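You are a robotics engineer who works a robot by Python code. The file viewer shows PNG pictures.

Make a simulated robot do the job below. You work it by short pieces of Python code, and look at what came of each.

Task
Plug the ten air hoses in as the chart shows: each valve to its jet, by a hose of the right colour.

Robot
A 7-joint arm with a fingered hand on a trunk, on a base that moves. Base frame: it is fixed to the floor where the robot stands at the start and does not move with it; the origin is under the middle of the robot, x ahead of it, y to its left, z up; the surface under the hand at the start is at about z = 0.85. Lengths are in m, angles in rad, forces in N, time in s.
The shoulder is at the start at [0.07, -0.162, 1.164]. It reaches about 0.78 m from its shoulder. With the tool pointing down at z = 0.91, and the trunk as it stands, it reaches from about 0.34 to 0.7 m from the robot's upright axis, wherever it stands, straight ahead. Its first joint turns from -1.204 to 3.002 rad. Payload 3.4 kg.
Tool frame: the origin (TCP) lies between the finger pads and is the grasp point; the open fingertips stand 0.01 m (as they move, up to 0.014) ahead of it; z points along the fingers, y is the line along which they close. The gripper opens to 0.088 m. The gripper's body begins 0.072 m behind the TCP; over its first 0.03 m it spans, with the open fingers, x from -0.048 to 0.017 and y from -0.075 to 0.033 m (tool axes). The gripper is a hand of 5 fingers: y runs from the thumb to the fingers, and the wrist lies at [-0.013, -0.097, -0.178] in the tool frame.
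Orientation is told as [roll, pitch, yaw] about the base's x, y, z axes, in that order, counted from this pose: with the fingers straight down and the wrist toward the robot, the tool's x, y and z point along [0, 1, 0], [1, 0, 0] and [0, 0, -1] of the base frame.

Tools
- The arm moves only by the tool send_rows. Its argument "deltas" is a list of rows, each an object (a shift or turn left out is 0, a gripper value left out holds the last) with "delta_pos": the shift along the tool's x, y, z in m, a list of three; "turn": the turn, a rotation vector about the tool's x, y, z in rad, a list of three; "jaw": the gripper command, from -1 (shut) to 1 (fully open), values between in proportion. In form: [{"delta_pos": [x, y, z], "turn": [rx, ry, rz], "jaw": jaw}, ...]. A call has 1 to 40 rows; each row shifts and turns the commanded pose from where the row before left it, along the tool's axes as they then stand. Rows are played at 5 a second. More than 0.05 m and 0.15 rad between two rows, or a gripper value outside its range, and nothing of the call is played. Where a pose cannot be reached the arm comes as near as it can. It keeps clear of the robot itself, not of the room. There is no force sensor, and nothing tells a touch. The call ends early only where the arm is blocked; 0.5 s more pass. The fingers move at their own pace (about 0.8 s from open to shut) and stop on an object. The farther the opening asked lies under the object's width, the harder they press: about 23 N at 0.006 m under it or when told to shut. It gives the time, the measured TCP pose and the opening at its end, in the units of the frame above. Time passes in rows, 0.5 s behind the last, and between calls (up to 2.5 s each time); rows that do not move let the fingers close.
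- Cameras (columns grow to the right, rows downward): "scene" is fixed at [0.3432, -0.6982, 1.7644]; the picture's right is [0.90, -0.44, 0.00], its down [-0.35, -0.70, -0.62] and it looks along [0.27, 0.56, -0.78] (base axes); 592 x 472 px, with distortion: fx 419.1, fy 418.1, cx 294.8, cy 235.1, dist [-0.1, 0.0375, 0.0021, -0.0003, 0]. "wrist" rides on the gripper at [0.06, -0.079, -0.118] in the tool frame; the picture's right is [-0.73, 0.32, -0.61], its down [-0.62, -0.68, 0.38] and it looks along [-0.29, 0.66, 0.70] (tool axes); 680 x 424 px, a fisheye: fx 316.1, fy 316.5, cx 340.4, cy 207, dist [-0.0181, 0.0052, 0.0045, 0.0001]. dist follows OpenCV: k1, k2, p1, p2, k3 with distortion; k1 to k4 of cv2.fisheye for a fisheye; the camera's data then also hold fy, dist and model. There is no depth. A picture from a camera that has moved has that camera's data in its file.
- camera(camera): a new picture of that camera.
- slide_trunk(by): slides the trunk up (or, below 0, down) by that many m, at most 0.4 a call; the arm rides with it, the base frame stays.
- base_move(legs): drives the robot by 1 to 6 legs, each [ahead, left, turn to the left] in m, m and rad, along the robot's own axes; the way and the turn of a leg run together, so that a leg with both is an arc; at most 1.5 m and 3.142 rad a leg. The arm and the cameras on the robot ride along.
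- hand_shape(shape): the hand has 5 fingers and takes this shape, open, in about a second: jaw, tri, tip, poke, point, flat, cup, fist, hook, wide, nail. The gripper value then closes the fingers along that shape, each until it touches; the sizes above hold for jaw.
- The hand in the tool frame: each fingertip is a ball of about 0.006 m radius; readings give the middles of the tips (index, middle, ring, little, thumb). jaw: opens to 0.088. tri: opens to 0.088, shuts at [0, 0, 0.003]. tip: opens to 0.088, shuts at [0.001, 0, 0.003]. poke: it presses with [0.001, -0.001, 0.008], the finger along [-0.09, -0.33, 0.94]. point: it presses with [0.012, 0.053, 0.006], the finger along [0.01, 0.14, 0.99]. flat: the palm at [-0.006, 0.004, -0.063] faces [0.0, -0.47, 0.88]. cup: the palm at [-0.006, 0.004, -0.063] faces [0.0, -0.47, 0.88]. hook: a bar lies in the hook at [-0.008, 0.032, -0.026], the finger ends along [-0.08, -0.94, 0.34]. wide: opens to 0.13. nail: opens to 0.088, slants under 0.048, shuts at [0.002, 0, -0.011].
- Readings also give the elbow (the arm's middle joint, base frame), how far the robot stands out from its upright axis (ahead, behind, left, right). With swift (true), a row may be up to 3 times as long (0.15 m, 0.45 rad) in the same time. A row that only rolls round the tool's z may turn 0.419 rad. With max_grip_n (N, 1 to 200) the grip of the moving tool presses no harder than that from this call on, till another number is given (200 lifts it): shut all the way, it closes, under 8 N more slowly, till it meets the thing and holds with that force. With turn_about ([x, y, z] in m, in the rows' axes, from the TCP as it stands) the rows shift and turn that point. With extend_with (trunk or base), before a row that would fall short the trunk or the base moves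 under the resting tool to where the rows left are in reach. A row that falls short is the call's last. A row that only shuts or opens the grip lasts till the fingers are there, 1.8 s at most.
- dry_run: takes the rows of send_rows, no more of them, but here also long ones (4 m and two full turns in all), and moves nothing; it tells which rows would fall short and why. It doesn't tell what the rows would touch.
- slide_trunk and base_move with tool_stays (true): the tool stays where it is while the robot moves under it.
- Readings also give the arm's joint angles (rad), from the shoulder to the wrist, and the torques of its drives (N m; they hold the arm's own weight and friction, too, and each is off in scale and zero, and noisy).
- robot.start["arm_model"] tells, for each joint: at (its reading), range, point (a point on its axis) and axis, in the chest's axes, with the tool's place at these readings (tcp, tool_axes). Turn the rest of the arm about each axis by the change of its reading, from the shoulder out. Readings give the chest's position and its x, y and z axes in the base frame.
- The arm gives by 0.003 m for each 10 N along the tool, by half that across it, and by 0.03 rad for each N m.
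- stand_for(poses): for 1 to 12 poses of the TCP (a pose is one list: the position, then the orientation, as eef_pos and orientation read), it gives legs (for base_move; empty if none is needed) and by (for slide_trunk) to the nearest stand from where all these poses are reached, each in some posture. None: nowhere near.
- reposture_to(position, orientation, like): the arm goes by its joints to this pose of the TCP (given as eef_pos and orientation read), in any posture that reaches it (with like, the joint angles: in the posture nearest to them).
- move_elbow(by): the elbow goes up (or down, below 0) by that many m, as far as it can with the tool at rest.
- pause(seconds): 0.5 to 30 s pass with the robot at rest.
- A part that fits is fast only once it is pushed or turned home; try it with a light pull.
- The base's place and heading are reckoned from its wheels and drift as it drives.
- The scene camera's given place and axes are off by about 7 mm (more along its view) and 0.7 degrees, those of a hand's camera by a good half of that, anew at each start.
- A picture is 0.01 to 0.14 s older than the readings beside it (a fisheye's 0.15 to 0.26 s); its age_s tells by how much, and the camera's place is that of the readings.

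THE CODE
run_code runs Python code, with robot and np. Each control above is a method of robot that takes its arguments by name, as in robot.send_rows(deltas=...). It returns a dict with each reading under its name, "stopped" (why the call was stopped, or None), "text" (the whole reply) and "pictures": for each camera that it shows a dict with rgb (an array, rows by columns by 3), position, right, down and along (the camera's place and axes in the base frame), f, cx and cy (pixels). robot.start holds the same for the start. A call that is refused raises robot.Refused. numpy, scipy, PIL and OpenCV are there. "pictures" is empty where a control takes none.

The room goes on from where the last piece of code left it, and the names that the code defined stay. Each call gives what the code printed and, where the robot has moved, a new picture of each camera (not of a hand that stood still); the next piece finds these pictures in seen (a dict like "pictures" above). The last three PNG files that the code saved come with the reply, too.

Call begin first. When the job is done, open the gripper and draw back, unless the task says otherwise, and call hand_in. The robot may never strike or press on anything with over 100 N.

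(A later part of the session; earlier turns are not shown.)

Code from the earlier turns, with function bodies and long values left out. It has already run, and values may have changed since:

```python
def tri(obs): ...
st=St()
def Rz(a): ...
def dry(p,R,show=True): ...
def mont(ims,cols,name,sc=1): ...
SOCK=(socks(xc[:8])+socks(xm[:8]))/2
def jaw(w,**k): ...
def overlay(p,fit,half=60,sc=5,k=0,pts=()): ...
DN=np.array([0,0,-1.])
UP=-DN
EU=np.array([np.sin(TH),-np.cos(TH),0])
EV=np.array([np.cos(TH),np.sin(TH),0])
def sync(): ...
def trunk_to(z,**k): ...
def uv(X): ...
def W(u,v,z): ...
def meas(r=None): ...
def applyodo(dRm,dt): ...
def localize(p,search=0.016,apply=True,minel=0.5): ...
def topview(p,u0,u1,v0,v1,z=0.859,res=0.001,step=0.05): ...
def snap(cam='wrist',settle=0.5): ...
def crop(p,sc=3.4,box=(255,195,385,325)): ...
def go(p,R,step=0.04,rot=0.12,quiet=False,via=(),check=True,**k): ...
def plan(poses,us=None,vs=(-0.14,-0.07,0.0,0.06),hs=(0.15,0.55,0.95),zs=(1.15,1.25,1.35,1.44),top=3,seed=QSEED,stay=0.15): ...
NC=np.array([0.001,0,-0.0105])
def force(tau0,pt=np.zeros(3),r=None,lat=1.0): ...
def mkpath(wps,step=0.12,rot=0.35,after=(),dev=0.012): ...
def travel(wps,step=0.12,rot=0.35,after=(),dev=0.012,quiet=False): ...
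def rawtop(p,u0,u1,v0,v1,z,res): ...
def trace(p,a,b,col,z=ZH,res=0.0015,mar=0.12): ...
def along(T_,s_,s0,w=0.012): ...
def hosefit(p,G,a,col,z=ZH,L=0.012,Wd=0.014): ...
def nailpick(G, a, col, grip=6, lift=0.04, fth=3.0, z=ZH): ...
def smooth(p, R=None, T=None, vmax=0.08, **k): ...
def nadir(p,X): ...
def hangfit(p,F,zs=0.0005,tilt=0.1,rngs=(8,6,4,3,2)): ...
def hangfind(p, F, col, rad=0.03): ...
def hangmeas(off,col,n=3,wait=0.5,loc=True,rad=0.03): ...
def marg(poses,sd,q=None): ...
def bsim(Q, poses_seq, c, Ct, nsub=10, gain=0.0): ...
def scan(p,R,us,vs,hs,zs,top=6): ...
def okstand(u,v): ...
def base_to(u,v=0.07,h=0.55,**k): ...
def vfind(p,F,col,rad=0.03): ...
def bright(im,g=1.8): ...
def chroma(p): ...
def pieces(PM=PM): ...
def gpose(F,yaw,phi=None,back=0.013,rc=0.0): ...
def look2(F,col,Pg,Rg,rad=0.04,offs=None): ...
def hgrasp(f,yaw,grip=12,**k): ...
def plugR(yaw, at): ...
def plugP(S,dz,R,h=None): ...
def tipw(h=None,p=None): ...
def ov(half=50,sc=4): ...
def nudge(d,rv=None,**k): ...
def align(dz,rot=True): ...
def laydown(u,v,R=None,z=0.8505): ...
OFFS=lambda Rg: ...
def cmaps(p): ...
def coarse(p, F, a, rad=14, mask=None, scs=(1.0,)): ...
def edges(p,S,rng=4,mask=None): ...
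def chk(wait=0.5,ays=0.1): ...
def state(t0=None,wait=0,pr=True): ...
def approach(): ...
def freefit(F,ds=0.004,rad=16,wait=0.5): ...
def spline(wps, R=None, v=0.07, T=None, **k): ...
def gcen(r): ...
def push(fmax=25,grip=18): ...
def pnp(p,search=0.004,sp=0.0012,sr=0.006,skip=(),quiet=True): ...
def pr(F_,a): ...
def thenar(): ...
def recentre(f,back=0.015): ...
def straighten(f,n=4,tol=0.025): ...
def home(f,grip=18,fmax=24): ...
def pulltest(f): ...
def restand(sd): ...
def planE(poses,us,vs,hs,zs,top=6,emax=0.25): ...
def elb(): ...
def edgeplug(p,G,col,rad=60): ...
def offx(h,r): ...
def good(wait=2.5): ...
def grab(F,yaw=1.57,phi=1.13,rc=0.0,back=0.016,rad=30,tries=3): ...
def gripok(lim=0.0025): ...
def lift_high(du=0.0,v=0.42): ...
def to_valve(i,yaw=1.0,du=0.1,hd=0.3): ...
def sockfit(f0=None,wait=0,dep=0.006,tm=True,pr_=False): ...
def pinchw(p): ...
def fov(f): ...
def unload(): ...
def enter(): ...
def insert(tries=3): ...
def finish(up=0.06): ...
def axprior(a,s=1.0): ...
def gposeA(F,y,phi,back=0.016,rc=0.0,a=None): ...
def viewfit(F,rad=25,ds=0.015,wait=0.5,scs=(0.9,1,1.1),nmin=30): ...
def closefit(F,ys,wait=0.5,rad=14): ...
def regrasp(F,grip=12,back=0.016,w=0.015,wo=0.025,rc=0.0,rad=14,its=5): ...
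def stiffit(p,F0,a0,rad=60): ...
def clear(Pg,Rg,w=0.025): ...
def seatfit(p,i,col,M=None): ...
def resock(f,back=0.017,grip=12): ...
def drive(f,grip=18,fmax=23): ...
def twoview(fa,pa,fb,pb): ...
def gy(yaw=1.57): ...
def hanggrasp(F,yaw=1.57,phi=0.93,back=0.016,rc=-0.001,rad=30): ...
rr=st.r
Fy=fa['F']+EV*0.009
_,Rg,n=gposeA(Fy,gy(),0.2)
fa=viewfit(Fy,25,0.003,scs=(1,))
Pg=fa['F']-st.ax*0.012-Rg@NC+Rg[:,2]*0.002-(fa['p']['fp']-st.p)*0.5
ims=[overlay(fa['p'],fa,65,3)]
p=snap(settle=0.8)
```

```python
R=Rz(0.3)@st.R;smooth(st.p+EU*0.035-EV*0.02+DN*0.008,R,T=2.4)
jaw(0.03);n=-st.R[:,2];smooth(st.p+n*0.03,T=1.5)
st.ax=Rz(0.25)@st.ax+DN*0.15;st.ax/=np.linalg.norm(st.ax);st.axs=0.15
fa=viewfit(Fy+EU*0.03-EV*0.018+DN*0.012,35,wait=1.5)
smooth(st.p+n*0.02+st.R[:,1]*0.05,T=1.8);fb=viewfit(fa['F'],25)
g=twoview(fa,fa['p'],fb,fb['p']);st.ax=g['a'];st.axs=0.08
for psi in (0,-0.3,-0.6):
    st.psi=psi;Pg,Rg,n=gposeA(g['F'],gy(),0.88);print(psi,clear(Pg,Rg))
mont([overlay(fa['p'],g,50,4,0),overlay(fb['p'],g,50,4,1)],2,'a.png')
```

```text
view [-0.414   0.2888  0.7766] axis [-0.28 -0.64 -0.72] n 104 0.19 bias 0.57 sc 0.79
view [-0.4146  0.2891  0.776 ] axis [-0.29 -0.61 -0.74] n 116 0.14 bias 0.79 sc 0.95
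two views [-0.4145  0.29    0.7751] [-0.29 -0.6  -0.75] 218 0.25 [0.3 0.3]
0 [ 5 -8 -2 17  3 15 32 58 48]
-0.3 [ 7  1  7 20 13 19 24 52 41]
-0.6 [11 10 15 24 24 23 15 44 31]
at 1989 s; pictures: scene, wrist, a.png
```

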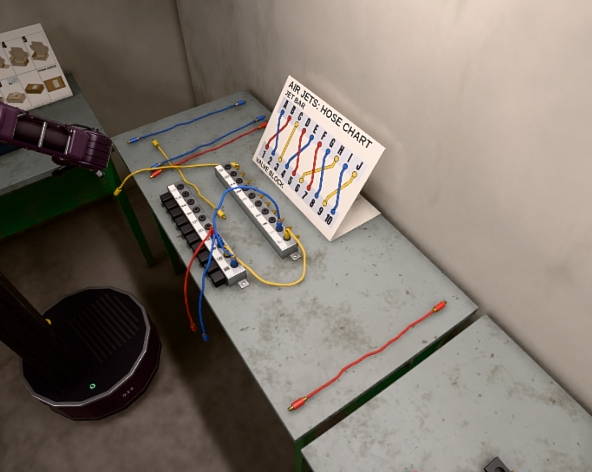

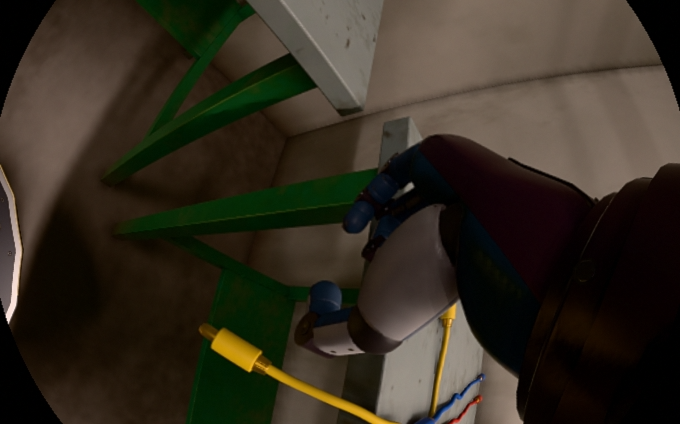

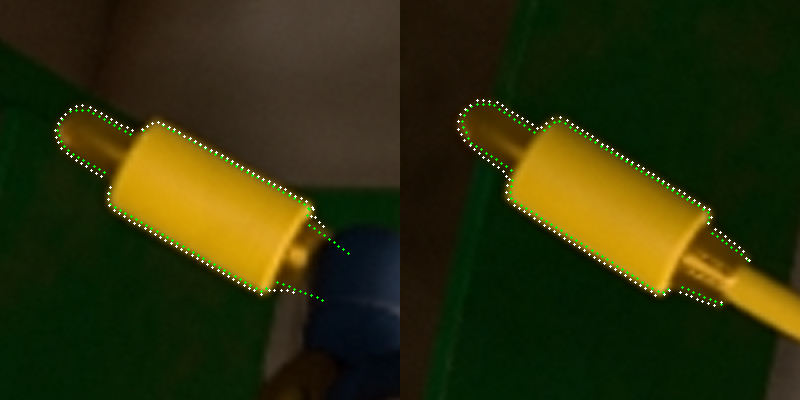

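```python
import inspect
print({k:(v if not hasattr(v,'shape') or np.size(v)<10 else 'arr') for k,v in vars(st).items() if not isinstance(v,(dict,list))})
```

```text
{'p': array([0.2244, 0.4971, 0.8438]), 'R': array([[-0.903 ,  0.1733,  0.3933],
       [ 0.1588,  0.9849, -0.0692],
       [-0.3993, -0.    , -0.9168]]), 'jaw': -0.3181818181818181, 'oR': array([[ 0.9999, -0.0161,  0.    ],
       [ 0.0161,  0.9999,  0.    ],
       [ 0.    ,  0.    ,  1.    ]]), 'ot': array([-0.0101,  0.0091,  0.    ]), 'si': 7, 'col': 'y', 'nostem': False, 't0': array([15.41 , -0.595,  3.09 , -1.005, -0.225,  0.085,  0.04 ]), 'yoff': 0.0, 'last': 'off', 'npnp': 3, 'offv': array([0., 0., 0.]), 'ax': array([-0.6296,  0.2059, -0.7491]), 'axs': 0.08, 'psi': -0.6}
at 1989 s; pictures: none, as the robot has not moved
```

```python
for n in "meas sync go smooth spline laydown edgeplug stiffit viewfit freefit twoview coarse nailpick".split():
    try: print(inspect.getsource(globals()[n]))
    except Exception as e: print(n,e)
print(uv(g['F']),uv(g['a']),uv(st.p),st.r['shape'])
```

```text
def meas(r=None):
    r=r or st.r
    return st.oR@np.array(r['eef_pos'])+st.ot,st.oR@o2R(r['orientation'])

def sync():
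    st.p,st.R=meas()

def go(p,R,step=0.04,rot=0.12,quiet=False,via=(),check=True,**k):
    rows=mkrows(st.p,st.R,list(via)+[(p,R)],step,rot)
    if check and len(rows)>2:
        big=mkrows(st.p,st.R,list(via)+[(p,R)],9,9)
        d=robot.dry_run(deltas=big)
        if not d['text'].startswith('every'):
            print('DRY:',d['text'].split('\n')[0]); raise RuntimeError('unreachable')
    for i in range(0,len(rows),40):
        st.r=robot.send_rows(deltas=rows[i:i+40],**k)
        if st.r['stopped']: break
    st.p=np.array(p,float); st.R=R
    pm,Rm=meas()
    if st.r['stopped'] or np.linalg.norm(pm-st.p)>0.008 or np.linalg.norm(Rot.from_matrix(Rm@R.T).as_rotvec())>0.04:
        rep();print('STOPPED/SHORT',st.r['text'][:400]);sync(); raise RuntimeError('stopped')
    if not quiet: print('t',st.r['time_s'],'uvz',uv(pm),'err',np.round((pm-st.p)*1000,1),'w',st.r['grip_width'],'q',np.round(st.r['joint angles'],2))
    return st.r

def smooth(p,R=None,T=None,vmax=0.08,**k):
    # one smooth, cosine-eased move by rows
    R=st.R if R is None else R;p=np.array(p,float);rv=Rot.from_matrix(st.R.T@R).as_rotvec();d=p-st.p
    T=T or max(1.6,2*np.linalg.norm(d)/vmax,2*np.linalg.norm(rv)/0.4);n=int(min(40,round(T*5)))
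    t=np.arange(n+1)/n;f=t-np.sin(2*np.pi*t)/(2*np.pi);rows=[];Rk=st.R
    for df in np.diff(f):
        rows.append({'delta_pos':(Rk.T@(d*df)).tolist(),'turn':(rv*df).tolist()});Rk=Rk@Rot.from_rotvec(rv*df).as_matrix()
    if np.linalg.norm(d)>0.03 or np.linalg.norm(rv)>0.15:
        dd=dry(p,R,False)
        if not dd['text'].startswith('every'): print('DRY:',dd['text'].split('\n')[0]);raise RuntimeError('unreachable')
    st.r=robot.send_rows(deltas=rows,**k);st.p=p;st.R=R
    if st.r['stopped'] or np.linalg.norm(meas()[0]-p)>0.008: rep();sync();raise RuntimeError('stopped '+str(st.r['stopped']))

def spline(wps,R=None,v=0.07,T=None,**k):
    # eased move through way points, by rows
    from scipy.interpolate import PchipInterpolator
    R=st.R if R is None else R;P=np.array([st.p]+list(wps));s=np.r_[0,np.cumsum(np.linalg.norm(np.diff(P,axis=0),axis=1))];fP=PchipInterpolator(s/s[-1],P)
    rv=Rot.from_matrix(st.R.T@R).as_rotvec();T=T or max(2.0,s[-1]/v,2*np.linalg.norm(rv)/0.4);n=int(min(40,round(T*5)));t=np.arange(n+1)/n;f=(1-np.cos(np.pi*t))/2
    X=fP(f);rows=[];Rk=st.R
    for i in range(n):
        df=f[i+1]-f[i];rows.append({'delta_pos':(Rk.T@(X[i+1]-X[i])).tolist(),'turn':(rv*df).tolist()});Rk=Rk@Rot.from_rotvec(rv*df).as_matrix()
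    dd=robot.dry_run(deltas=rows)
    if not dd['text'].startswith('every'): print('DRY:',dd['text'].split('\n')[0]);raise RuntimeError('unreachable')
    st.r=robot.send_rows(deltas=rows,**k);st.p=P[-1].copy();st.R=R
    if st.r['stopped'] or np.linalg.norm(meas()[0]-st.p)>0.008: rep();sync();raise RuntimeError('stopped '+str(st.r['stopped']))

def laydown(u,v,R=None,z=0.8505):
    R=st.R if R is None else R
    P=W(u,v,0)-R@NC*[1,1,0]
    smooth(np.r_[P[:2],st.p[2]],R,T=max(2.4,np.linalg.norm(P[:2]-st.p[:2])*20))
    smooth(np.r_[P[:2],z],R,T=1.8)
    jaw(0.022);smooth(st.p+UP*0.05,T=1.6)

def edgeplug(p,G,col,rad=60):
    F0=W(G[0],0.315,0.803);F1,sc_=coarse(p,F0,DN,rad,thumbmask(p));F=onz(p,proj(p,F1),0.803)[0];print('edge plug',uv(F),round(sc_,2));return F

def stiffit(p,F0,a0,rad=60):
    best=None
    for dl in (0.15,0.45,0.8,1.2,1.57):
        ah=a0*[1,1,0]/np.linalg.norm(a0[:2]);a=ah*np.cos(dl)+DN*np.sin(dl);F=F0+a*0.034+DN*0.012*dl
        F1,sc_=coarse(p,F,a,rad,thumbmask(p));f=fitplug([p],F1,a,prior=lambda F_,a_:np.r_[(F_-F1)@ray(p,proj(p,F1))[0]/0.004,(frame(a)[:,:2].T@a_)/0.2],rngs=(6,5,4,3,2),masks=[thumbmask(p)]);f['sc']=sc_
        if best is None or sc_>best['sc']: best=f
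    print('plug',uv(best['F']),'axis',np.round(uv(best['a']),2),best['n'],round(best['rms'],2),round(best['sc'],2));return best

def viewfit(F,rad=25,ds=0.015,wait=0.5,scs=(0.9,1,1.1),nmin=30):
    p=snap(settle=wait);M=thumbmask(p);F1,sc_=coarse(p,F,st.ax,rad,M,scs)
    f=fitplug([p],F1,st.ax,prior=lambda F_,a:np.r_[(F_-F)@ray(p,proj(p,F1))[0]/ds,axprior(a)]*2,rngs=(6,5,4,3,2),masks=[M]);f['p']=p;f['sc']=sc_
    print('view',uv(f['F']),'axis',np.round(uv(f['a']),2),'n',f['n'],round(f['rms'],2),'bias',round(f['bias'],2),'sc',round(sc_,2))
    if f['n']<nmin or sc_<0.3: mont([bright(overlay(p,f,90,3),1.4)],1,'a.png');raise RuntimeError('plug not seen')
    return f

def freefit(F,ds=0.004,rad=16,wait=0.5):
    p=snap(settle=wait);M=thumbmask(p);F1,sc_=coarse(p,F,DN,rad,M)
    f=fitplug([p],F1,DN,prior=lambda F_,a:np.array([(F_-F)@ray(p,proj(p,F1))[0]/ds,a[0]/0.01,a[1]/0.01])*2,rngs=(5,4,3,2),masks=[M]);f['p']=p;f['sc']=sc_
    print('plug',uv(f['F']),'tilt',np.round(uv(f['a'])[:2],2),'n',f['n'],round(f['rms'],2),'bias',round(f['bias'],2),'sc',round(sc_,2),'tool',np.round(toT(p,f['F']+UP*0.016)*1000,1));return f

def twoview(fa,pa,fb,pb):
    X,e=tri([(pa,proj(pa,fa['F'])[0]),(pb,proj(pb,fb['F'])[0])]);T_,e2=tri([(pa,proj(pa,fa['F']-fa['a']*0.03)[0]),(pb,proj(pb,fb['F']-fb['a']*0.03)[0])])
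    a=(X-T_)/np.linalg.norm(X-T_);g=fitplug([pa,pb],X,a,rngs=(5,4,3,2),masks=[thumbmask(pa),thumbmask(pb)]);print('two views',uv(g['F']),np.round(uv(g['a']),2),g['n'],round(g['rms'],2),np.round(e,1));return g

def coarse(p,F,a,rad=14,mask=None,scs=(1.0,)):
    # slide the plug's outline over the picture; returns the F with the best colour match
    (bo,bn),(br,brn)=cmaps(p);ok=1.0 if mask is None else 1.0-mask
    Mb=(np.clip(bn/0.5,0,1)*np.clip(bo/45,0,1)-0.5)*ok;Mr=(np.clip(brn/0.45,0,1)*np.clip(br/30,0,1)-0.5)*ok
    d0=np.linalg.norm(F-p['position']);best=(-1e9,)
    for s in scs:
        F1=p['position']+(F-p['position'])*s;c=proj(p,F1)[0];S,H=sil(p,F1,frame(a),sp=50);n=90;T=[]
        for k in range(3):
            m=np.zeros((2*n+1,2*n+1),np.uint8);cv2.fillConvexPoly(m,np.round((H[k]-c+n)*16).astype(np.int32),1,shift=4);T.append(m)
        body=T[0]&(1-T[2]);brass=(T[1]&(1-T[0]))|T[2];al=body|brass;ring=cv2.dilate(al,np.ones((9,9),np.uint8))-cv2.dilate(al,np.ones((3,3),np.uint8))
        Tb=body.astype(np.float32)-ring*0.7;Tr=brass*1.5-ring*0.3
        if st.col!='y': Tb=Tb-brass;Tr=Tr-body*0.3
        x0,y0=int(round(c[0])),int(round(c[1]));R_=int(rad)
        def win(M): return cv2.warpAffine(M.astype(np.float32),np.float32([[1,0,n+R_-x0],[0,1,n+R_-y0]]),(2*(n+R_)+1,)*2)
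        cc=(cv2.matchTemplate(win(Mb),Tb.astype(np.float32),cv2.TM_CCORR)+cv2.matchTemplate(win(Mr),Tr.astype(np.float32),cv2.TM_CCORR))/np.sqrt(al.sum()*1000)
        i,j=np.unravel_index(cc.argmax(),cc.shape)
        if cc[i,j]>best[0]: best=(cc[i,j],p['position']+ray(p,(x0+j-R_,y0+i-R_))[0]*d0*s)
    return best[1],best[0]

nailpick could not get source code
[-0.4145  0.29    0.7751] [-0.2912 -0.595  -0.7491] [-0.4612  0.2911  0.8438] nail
at 1989 s; pictures: none, as the robot has not moved
```

```python
st.psi=-0.6
Pg,Rg,n=gposeA(g['F'],gy(),0.88)
print(uv(Pg),uv(n),clear(Pg,Rg))
P0=Pg+n*0.07+UP*0.05
print(uv(P0),clear(P0,Rg),clear(st.p,st.R))
smooth(st.p+UP*0.05-EV*0.02,T=2)
st.r=robot.hand_shape(shape='jaw');jaw(0.03)
go(P0,Rg,step=0.025,rot=0.1)
f=viewfit(g['F'],30)
mont([bright(overlay(f['p'],f,90,3),1.4)],1,'a.png')
```

```text
[-0.4088  0.2996  0.7899] [ 0.2354 -0.8035  0.5467] [11 10 15 24 24 23 15 44 31]
[-0.3923  0.2434  0.8782] [ 81  99 119  87 106 128 119 108 109] [ 26  42  75  29  41  94 112  76  93]
t 1995.8 uvz [-0.3935  0.2428  0.8775] err [-0.7  1.2 -0.7] w 0.0303 q [ 0.63  0.71 -1.7   1.74 -0.53 -0.06  1.12]
view [-0.412   0.2878  0.7784] axis [-0.29 -0.59 -0.76] n 84 0.17 bias 0.43 sc 0.73
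at 1996 s; pictures: scene, wrist, a.png
```

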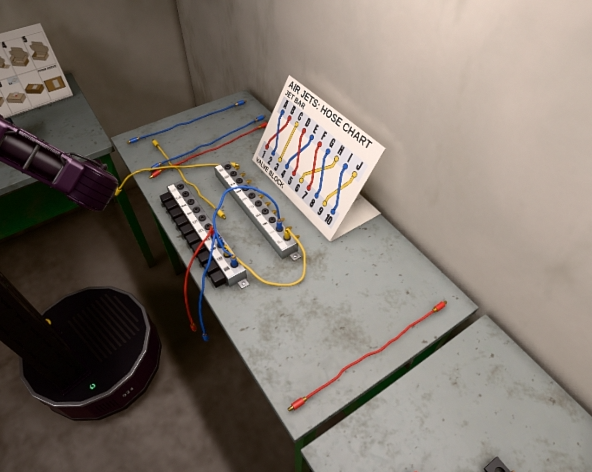

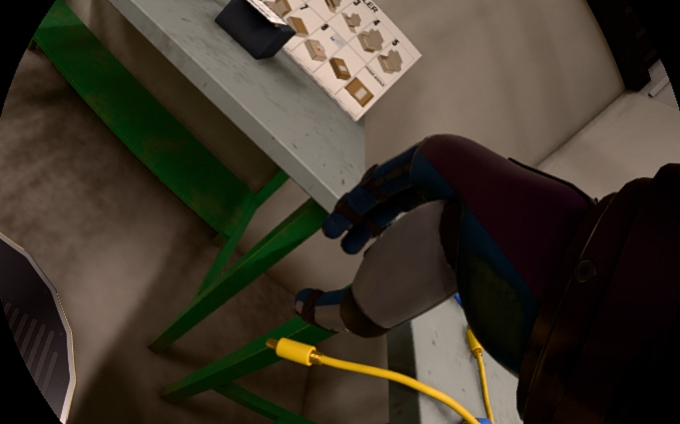

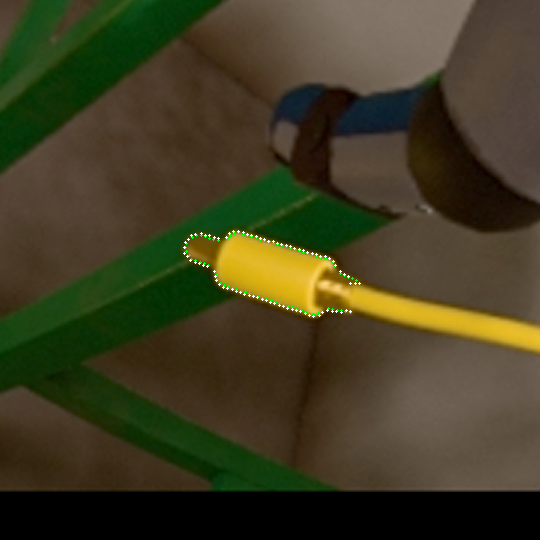

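```python
ok=grab(f['F'],phi=0.88,rc=0.0008);print(ok)
```

```text
view [-0.4132  0.288   0.7771] axis [-0.3  -0.59 -0.75] n 101 0.17 bias 0.48 sc 0.82
view [-0.4098  0.2876  0.7781] axis [-0.32 -0.59 -0.74] n 70 0.32 bias 0.27 sc 0.49
tri [-0.4136  0.289   0.7758] [-0.3  -0.6  -0.74] clear 11
view [-0.414   0.2892  0.7763] axis [-0.29 -0.59 -0.75] n 65 0.29 bias 0.25 sc 0.57
narrow err across -0.5 along 1.1 phi 51 axis [-0.29 -0.59 -0.76] 79 0.43 0.37 0.65
inhand tip [14.9 -1.3 28.9] ay -0.057 phi 55.1 back 18.5 off [-1.9 -0.1  1.3] n 71 rms 0.39 w 0.009
inhand tip [14.5 -1.7 29.1] ay -0.068 phi 55.5 back 18.4 off [-2.1 -0.1  1.4] n 69 rms 0.32 w 0.0089
POOR off -2.3 -2.5 dy 0.2 w 0.0089
rc -0.00016058365926220066
narrow err across -0.2 along 1.3 phi 50 axis [-0.29 -0.6  -0.74] 81 0.4 0.41 0.65
inhand tip [15.2 -2.1 29.1] ay -0.062 phi 58.1 back 18.5 off [ 0.  -0.1 -0. ] n 76 rms 0.4 w 0.0068
inhand tip [15.2 -2.1 29. ] ay -0.061 phi 58.1 back 18.5 off [ 0.  -0.1 -0. ] n 76 rms 0.44 w 0.0068
GOOD off 0.0 0.0 dy 0.9 w 0.0068
True
at 2020 s; pictures: scene, wrist, b.png, a.png
```

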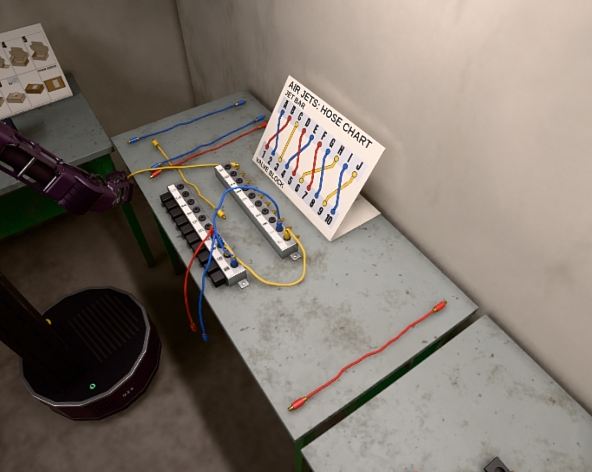

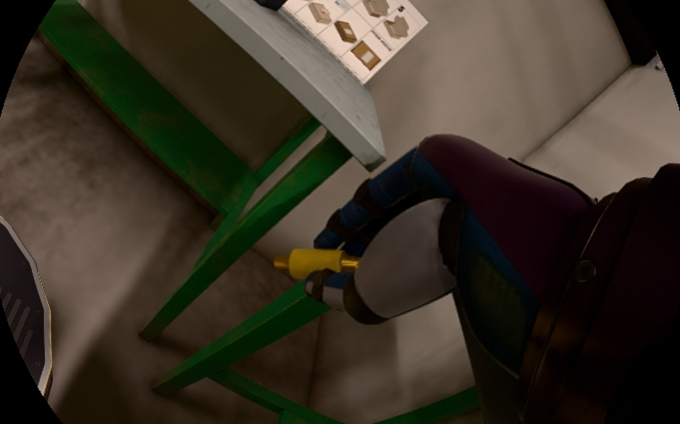

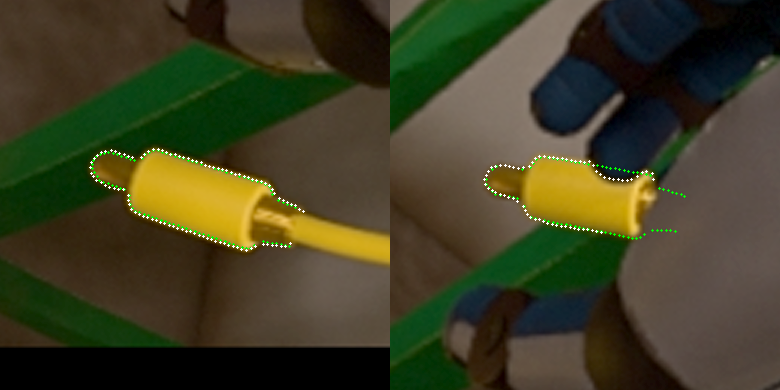

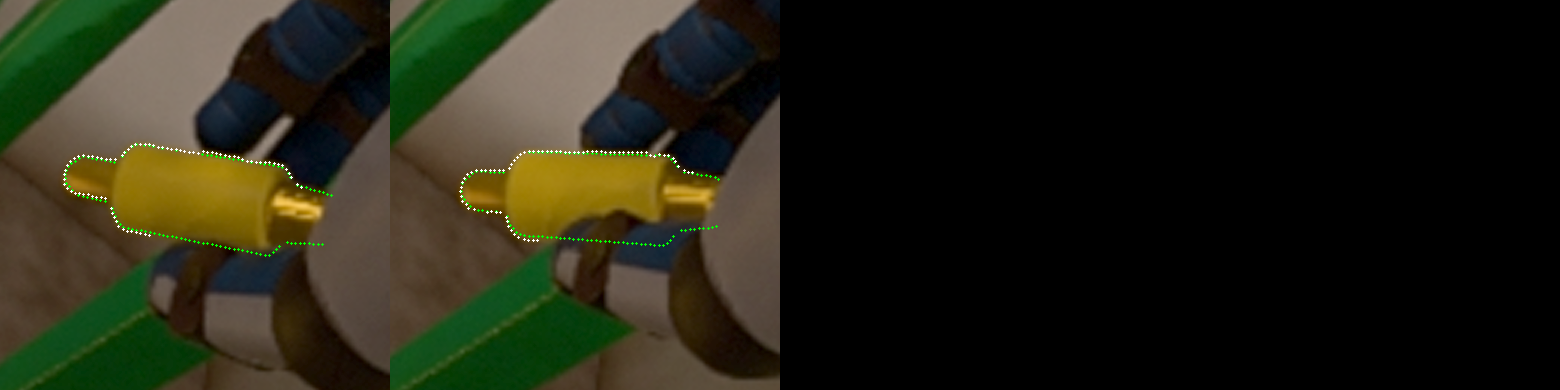

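```python
st.ax=DN;st.axs=0.01;st.psi=0.0
u=st.p@EU
smooth(st.p+UP*0.15+EV*0.04,T=3);gripok()
base_to(max(-0.32,u+0.07),-0.14,0.25,tool_stays=True);trunk_to(1.44)
print(uv(st.p),st.r['joint angles'])
gripok()
```

```text
inhand tip [17.  -3.2 27.7] ay -0.106 phi 53.0 back 18.3 off [-0.8  0.   0.6] n 80 rms 0.47 w 0.0069
base u,v,h [-0.32  -0.142  0.251] stop None
[-0.4071  0.3382  1.0201] [1.031, 0.475, -1.733, 1.232, -0.522, 0.449, 1.405]
inhand tip [16.8 -2.6 28.4] ay -0.082 phi 54.1 back 18.8 off [-0.8  0.   0.6] n 78 rms 0.25 w 0.0069
at 2028 s; pictures: scene, wrist
```

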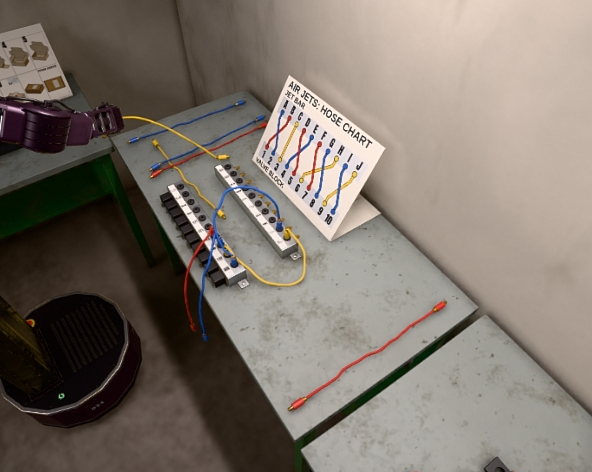

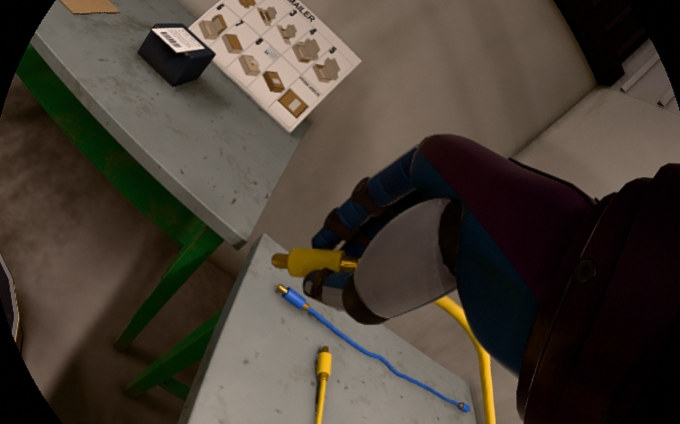

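```python
u=st.p@EU
spline([W(u,0.36,1.18),W(u,0.33,1.29)],plugR(1.4,st.h['at']),v=0.06);gripok()
print(uv(st.p),st.r['joint angles'],elb())
```

```text
inhand tip [18.2 -0.1 28.1] ay 0.016 phi 48.3 back 19.4 off [-2.  -0.   1.8] n 79 rms 0.2 w 0.0059
Traceback (most recent call last):
  File "code221", line 2, in <module>
    spline([W(u,0.36,1.18),W(u,0.33,1.29)],plugR(1.4,st.h['at']),v=0.06);gripok()
                                                                         ~~~~~~^^
  File "code178", line 3, in gripok
    if abs(o)>lim or h['n']<35: raise RuntimeError('grip drifting %.1f'%(o*1000))
                                ^^^^^^^^^^^^^^^^^^^^^^^^^^^^^^^^^^^^^^^^^^^^^^^^^
RuntimeError: grip drifting -2.7
at 2037 s; pictures: scene, wrist
```

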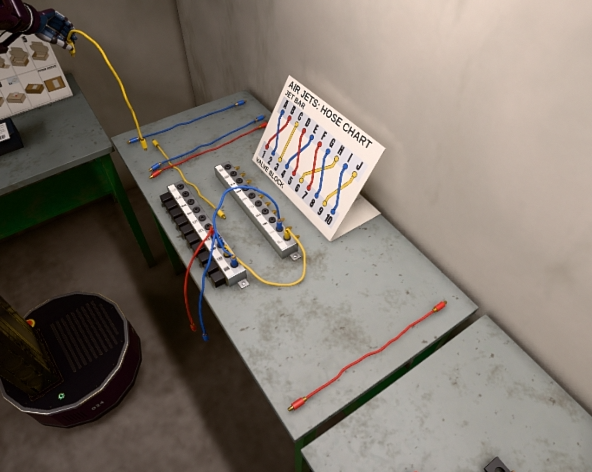

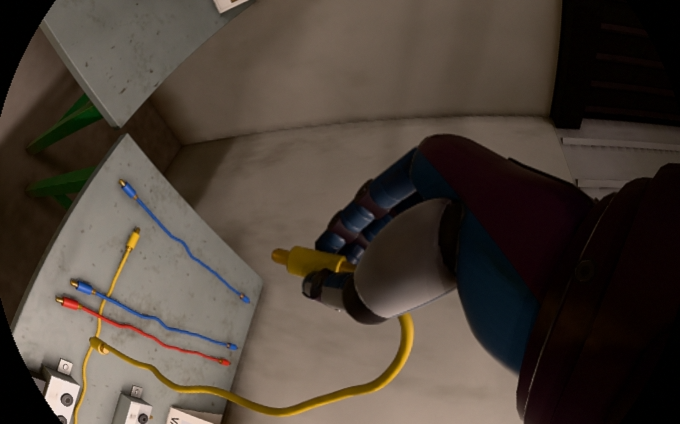

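```python
for k in range(2):
    h=chk(0.5 if k==0 else 1.5);print(round(offx(h,st.r)*1000,2),np.array(st.r['fingertips']).tolist())
mont([bright(overlay(st.hp,h,65,4),1.4)],1,'a.png')
```

```text
inhand tip [18.8 -2.8 27.4] ay -0.069 phi 44.8 back 19.0 off [-2.  -0.1  2. ] n 84 rms 0.3 w 0.0058
-2.88 [[0.0055, 0.0081, 0.0027], [-0.0098, 0.0103, 0.004], [-0.023, 0.0022, 0.0001], [-0.036, 0.0039, -0.0101], [-0.0005, -0.0124, 0.0034]]
inhand tip [18.7 -2.8 27.4] ay -0.068 phi 44.9 back 19.0 off [-2. -0.  2.] n 84 rms 0.3 w 0.0058
-2.86 [[0.0055, 0.0081, 0.0027], [-0.0098, 0.0103, 0.004], [-0.023, 0.0022, 0.0001], [-0.036, 0.0039, -0.0101], [-0.0005, -0.0124, 0.0034]]
at 2042 s; pictures: scene, wrist, a.png
```

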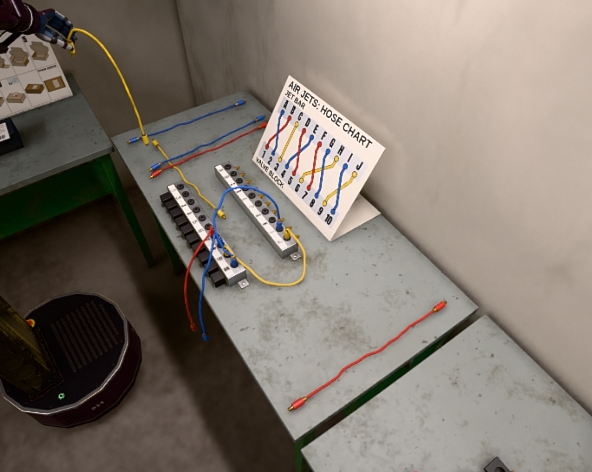

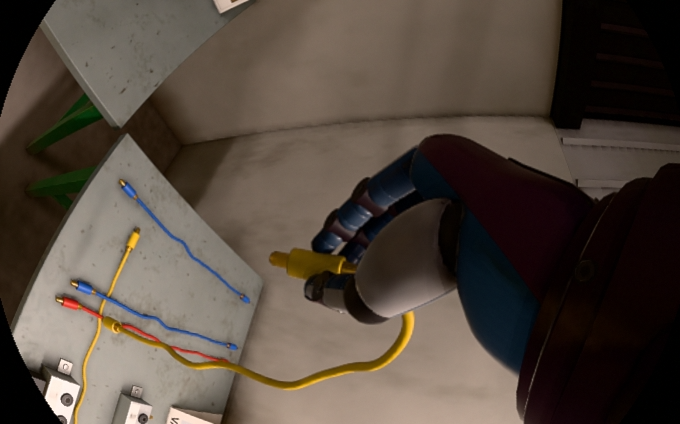

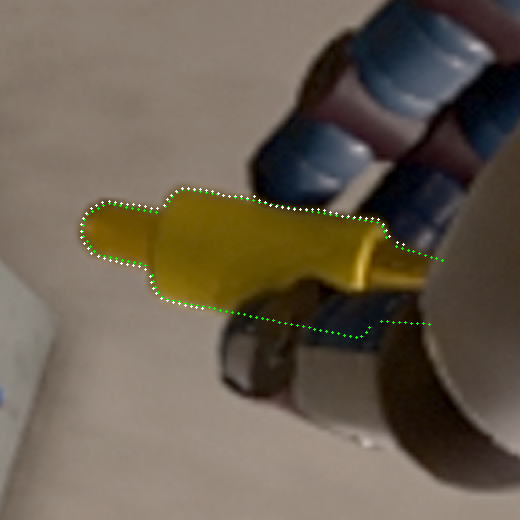

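```python
ps=snap('scene',0);pw=snap(settle=0)
mont([crop(ps,4,(60,20,220,180)),crop(pw,4,(40,260,200,420))],2,'a.png')
X,e=tri([(ps,(145,139)),(pw,(112,325))]);print(uv(X),e,uv(st.p))
```

```text
[-0.3361  0.4217  0.9985] [1.4723695156101708, 3.5176359403800697] [-0.4071  0.33    1.29  ]
at 2042 s; pictures: a.png
```

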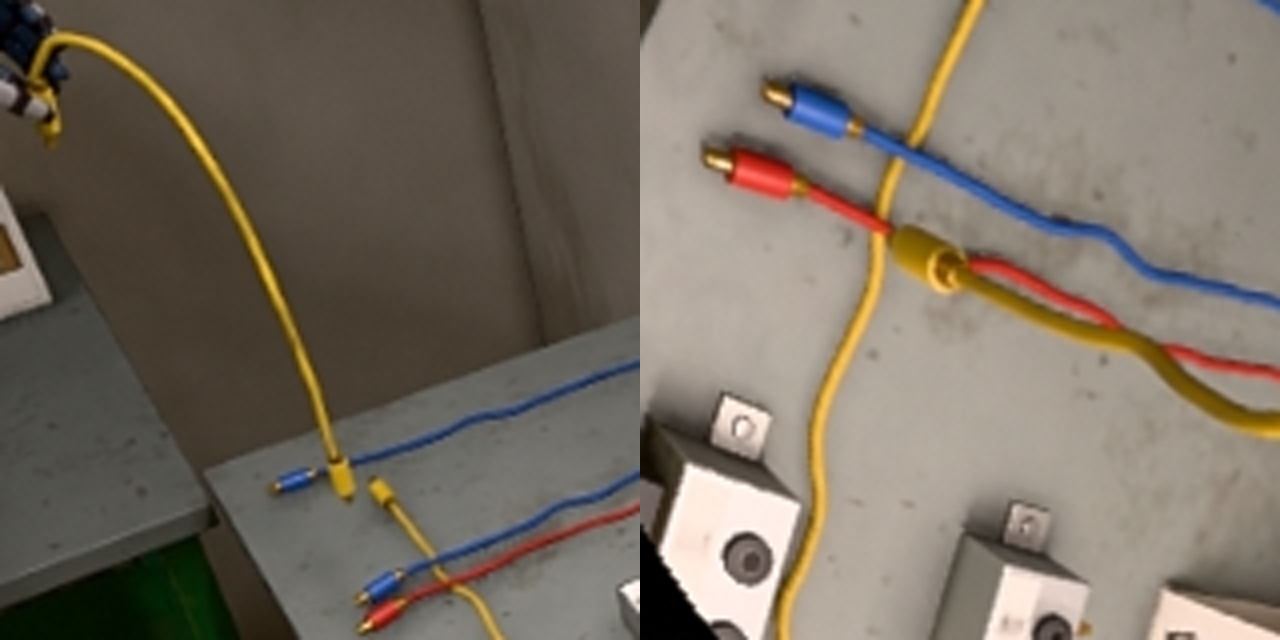

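```python
st.si=5;S=SOCK[5];u=S@EU
base_to(-0.02,-0.14,0.25)
h=chk(1.0);print(round(offx(h,st.r)*1000,2),uv(st.p))
R=plugR(1.3,st.h['at'])
print(dry(W(u-0.08,0.21,1.29),R,False)['text'][:200])
print(plan([(W(u-0.08,0.21,1.27),R),(W(u-0.08,0.21,1.0),R),(W(u-0.06,0.33,1.0),R)],us=(0.0,0.1),vs=(-0.3,-0.24,-0.18),hs=(0.15,0.3,0.55),zs=(1.3,1.44)))
```

```text
base u,v,h [-0.022 -0.142  0.246] stop None
inhand tip [18.7 -2.7 27.4] ay -0.066 phi 45.0 back 19.0 off [-2.  -0.1  2. ] n 84 rms 0.26 w 0.0058
-2.83 [-0.1068  0.3271  1.2912]
would fall short: row 1 (row 1: joint 4 at its end (1 is at the shoulder); short by 0.045 m and 0.07 rad; the last pose is in reach with the trunk moved by -0.15 m; with extend_with the robot looks fo
stand [ 0.   -0.3   0.15  1.3 ] m 0.37 [[2.0, 0.4, -1.7, 2.0, 0.9, -1.0, 0.4], [1.1, 0.3, -1.4, 1.4, 0.4, -0.7, -0.1]]
stand [ 0.1  -0.3   0.15  1.3 ] m 0.35 [[2.0, 0.0, -1.7, 1.7, 1.0, -1.0, 0.4], [1.1, -0.0, -1.4, 1.1, 0.3, -0.7, -0.1]]
stand [ 0.  -0.3  0.3  1.3] m 0.32 [[2.0, 0.6, -1.7, 2.1, 0.9, -1.1, 0.4], [1.0, 0.5, -1.3, 1.5, 0.3, -0.7, -0.0]]
(array([ 0.  , -0.3 ,  0.15,  1.3 ]), [array([ 1.9796,  0.3729, -1.6771,  1.9889,  0.9465, -1.0401,  0.3797]), array([ 1.028 ,  0.3644, -1.5451,  1.8642,  0.1121, -1.0293,  0.2395]), array([ 1.0546,  0.2814, -1.3638,  1.3672,  0.392 , -0.6744, -0.1399])])
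at 2047 s; pictures: scene, wrist
```

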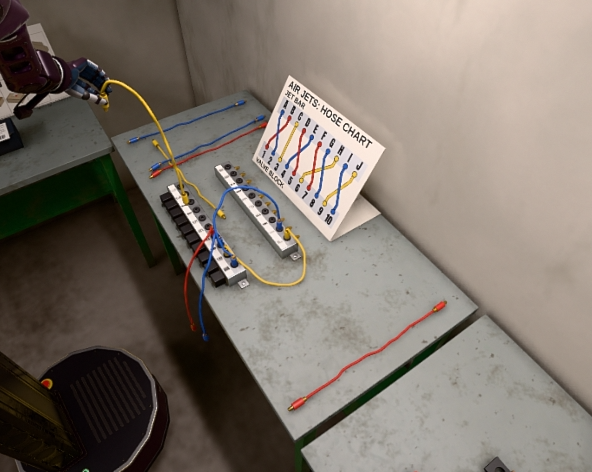

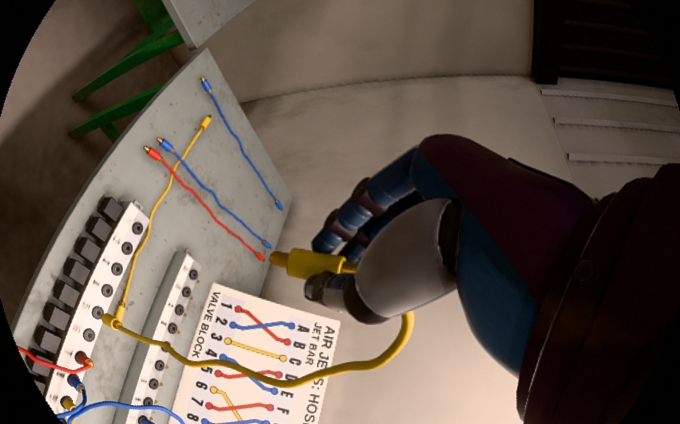

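```python
base_to(0.0,-0.26,0.25);trunk_to(1.30)
h=chk(0.5);print(round(offx(h,st.r)*1000,2),uv(st.p))
smooth(W(u-0.08,0.225,1.0),plugR(1.2,st.h['at']),T=4)
h=chk(0.5);print(round(offx(h,st.r)*1000,2),uv(st.p),st.r['joint angles'])
```

```text
base u,v,h [-0.006 -0.259  0.242] stop None
inhand tip [18.7 -2.4 27.5] ay -0.049 phi 45.9 back 18.8 off [-1.5 -0.   1.4] n 83 rms 0.24 w 0.0058
-2.05 [-0.0867  0.2134  1.1517]
inhand tip [19.2 -2.8 26.7] ay -0.064 phi 43.8 back 18.5 off [-1.6  0.   1.7] n 84 rms 0.44 w 0.0058
-2.34 [-0.0884  0.225   1.    ] [1.597, 0.244, -2.225, 2.028, 0.161, -1.201, 1.07]
at 2059 s; pictures: scene, wrist
```

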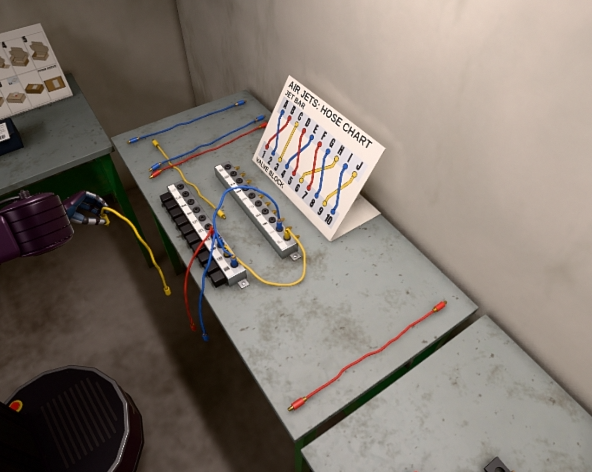

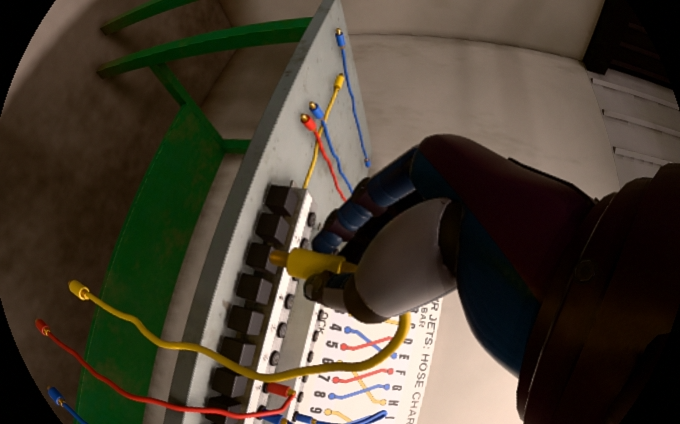

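```python
base_to(-0.01,-0.15,0.25)
h=chk(0.5);print(round(offx(h,st.r)*1000,2),uv(st.p))
R=plugR(1.0,st.h['at']);P=plugP(S,0.055,R)
spline([W(u-0.08,0.39,0.99),P-EU*0.04],R,T=4)
h=chk(0.5);print(round(offx(h,st.r)*1000,2),uv(st.p),st.r['joint angles']);localize(st.hp,search=0.018,minel=0.35);state()
```

```text
base u,v,h [-0.009 -0.15   0.241] stop None
inhand tip [18.7 -1.4 28.2] ay -0.03 phi 44.8 back 19.3 off [-2.2 -0.1  2.2] n 83 rms 0.41 w 0.0058
-3.16 [-0.0934  0.3317  1.0006]
inhand tip [17.1 -1.6 29.4] ay -0.053 phi 47.9 back 19.7 off [-3.  -0.1  2.7] n 83 rms 0.29 w 0.0064
-4.01 [-0.0524  0.4457  0.9823] [1.529, 0.286, -2.157, 1.614, 0.265, -0.983, 0.942]
localize n 6 shift mm [-8.4267  2.0122] rot 0.0015 rms mm 0.15
tip [-41.7  -5.9  53.5] a [0.04 0.04] tt [17.1 -1.5 29.5] phi 48 F [0. 0. 0.] z 86.4 w 0.0064 n 83 0.3
at 2069 s; pictures: scene, wrist
```

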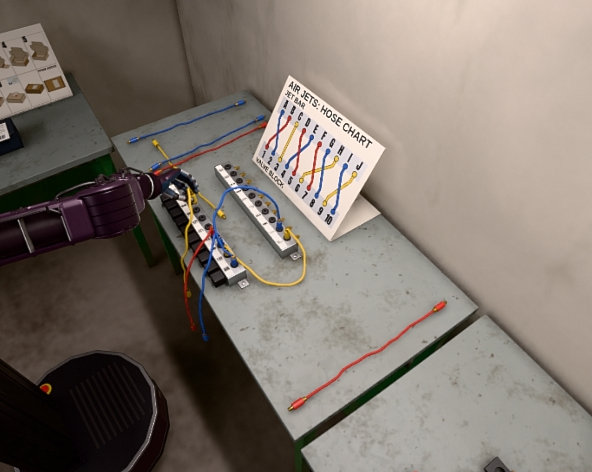

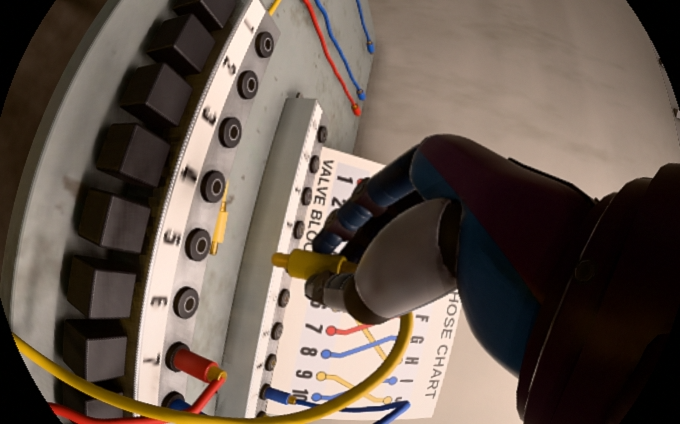

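```python
R=plugR(1.0,st.h['at']);spline([plugP(S,0.04,R)-EU*0.012,plugP(S,0.018,R)],R,T=2.6);state(wait=0.5);print(round(offx(st.h,st.r)*1000,2),np.array(st.r['fingertips'])[[0,1,4]].tolist())
mont([ov(70,5)],1,'a.png')
```

```text
tip [ 1.1  0.2 18.6] a [0.02 0.07] tt [16.  -1.3 29.9] phi 52 F [0. 0. 0.] z 51.5 w 0.0053 n 80 0.3
-2.51 [[0.0055, 0.0093, 0.0036], [-0.0093, 0.0092, 0.0038], [-0.001, -0.0125, 0.0034]]
at 2072 s; pictures: scene, wrist, a.png
```

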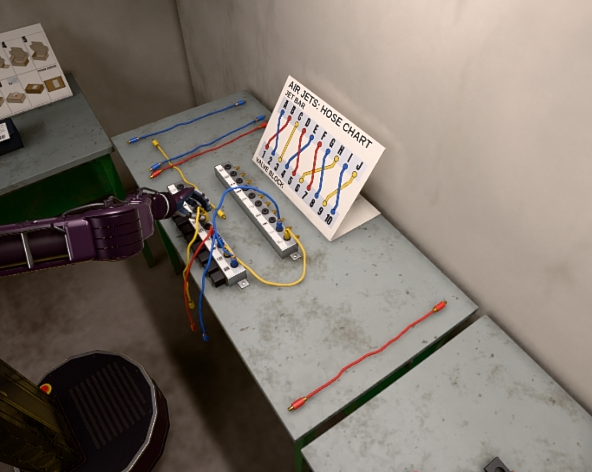

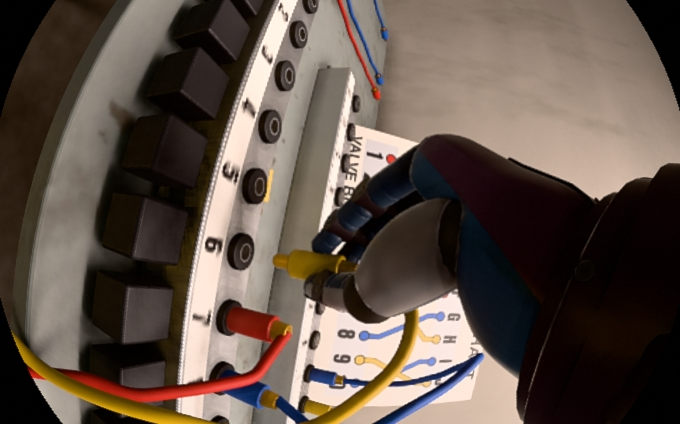

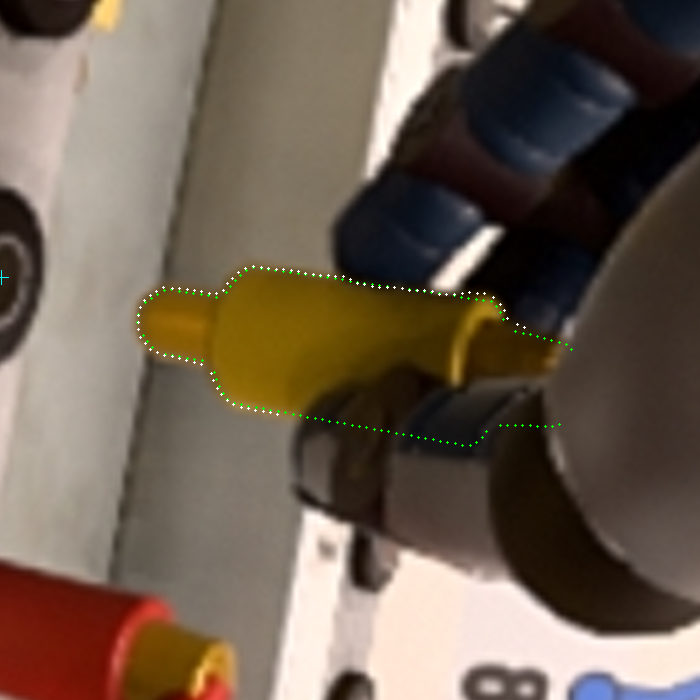

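```python
ok=insert();print(ok)
```

```text
tip [0.2 1.9 6.2] a [0.01 0.03] tt [15.5 -1.3 30.3] phi 53 F [0. 0. 0.] z 39.5 w 0.0053 n 80 0.27
tip [-0.1 -0.9  3.5] a [ 0.01 -0.02] tt [15.8 -1.7 29.9] phi 53 F [0. 0. 0.] z 37.0 w 0.0053 n 79 0.29
tip [0.8 0.4 2.8] a [0.02 0.01] tt [14.9 -2.  30. ] phi 54 F [0. 0. 0.] z 35.8 w 0.0053 n 77 0.25
tip [ 0.8 -0.2  3.1] a [0.02 0.01] tt [14.8 -2.  30. ] phi 54 F [0. 0. 0.] z 36.1 w 0.0053 n 78 0.22
in dep/dz/F -0.5/-0.6/-1.3 1.5/1.3/-0.7 2.5/2.5/0.6 3.3/3.1/2.5 4.7/5.1/3.9 tip [ 0.5 -0.1 -4.7]
slip dep/F/zp/tilt/e 5.2/1/23.7/0.13/3.3
dep 7.3 axis [-0.078  0.009] n 49 0.2 tcp [-3.2 -3.2 24.8]
dep 6.8 axis [-0.067  0.007] n 48 0.35 tcp [-1.1 -2.5 23.7]
[[0.005, 0.0087, 0.003], [-0.01, 0.0052, 0.0033], [-0.0003, -0.0149, 0.0026]]
slip dep/F/zp/tilt/e 6.4/1/22.3/0.02/2.1 6.2/3/21.7/0.15/2.9 7.1/10/24.5/0.44/1.3
dep 8.3 axis [0. 0.] n 0 9 tcp [-1.6 -1.2 25. ]
Traceback (most recent call last):
  File "code228", line 1, in <module>
    ok=insert();print(ok)
  File "code181", line 59, in insert
    f=resock(f)
  File "code196", line 4, in resock
    if f['n']<20 or f['dep']<0.002: raise RuntimeError('plug not in the socket')
                                    ^^^^^^^^^^^^^^^^^^^^^^^^^^^^^^^^^^^^^^^^^^^^
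RuntimeError: plug not in the socket
at 2104 s; pictures: scene, wrist
```

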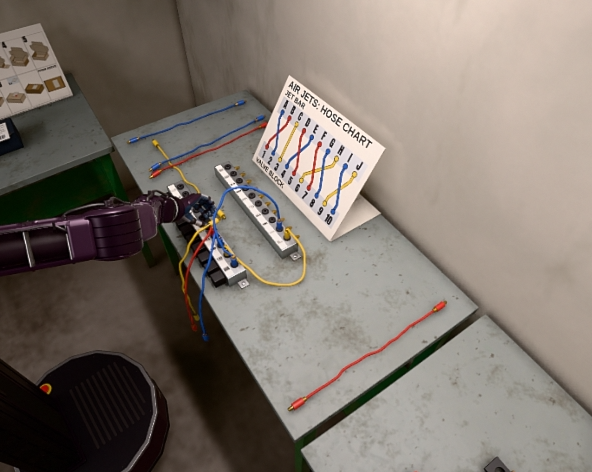

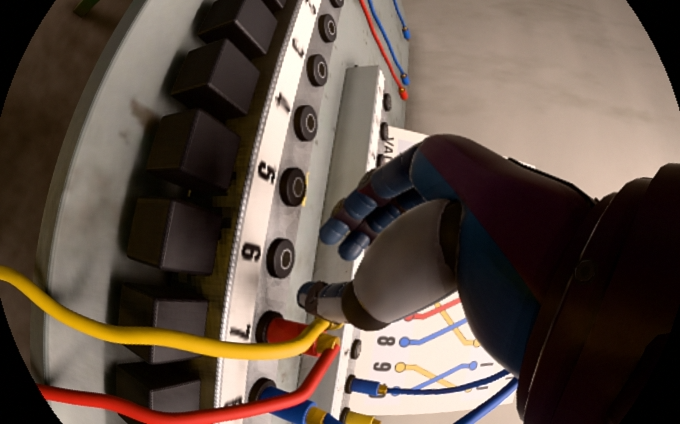

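```python
ps=snap('scene',0);pw=snap(settle=0)
mont([bright(crop(ps,6,(150,170,270,290)),1.3),bright(crop(pw,5,(250,240,394,384)),1.5)],2,'a.png')
print(uv(st.p),np.array(st.r['fingertips']).tolist())
print([np.round(uv(pw['fp']+pw['fR']@np.array(x)),3) for x in st.r['fingertips']])
```

```text
[-0.0108  0.45    0.9195] [[0.0051, 0.0167, 0.0029], [-0.0098, 0.0173, 0.0028], [-0.023, 0.0169, -0.0003], [-0.036, 0.0185, -0.0096], [0.0004, -0.0181, 0.0025]]
[array([-0.025,  0.457,  0.914]), array([-0.019,  0.468,  0.923]), array([-0.014,  0.475,  0.934]), array([-0.013,  0.48 ,  0.949]), array([0.006, 0.441, 0.917])]
at 2107 s; pictures: a.png
```

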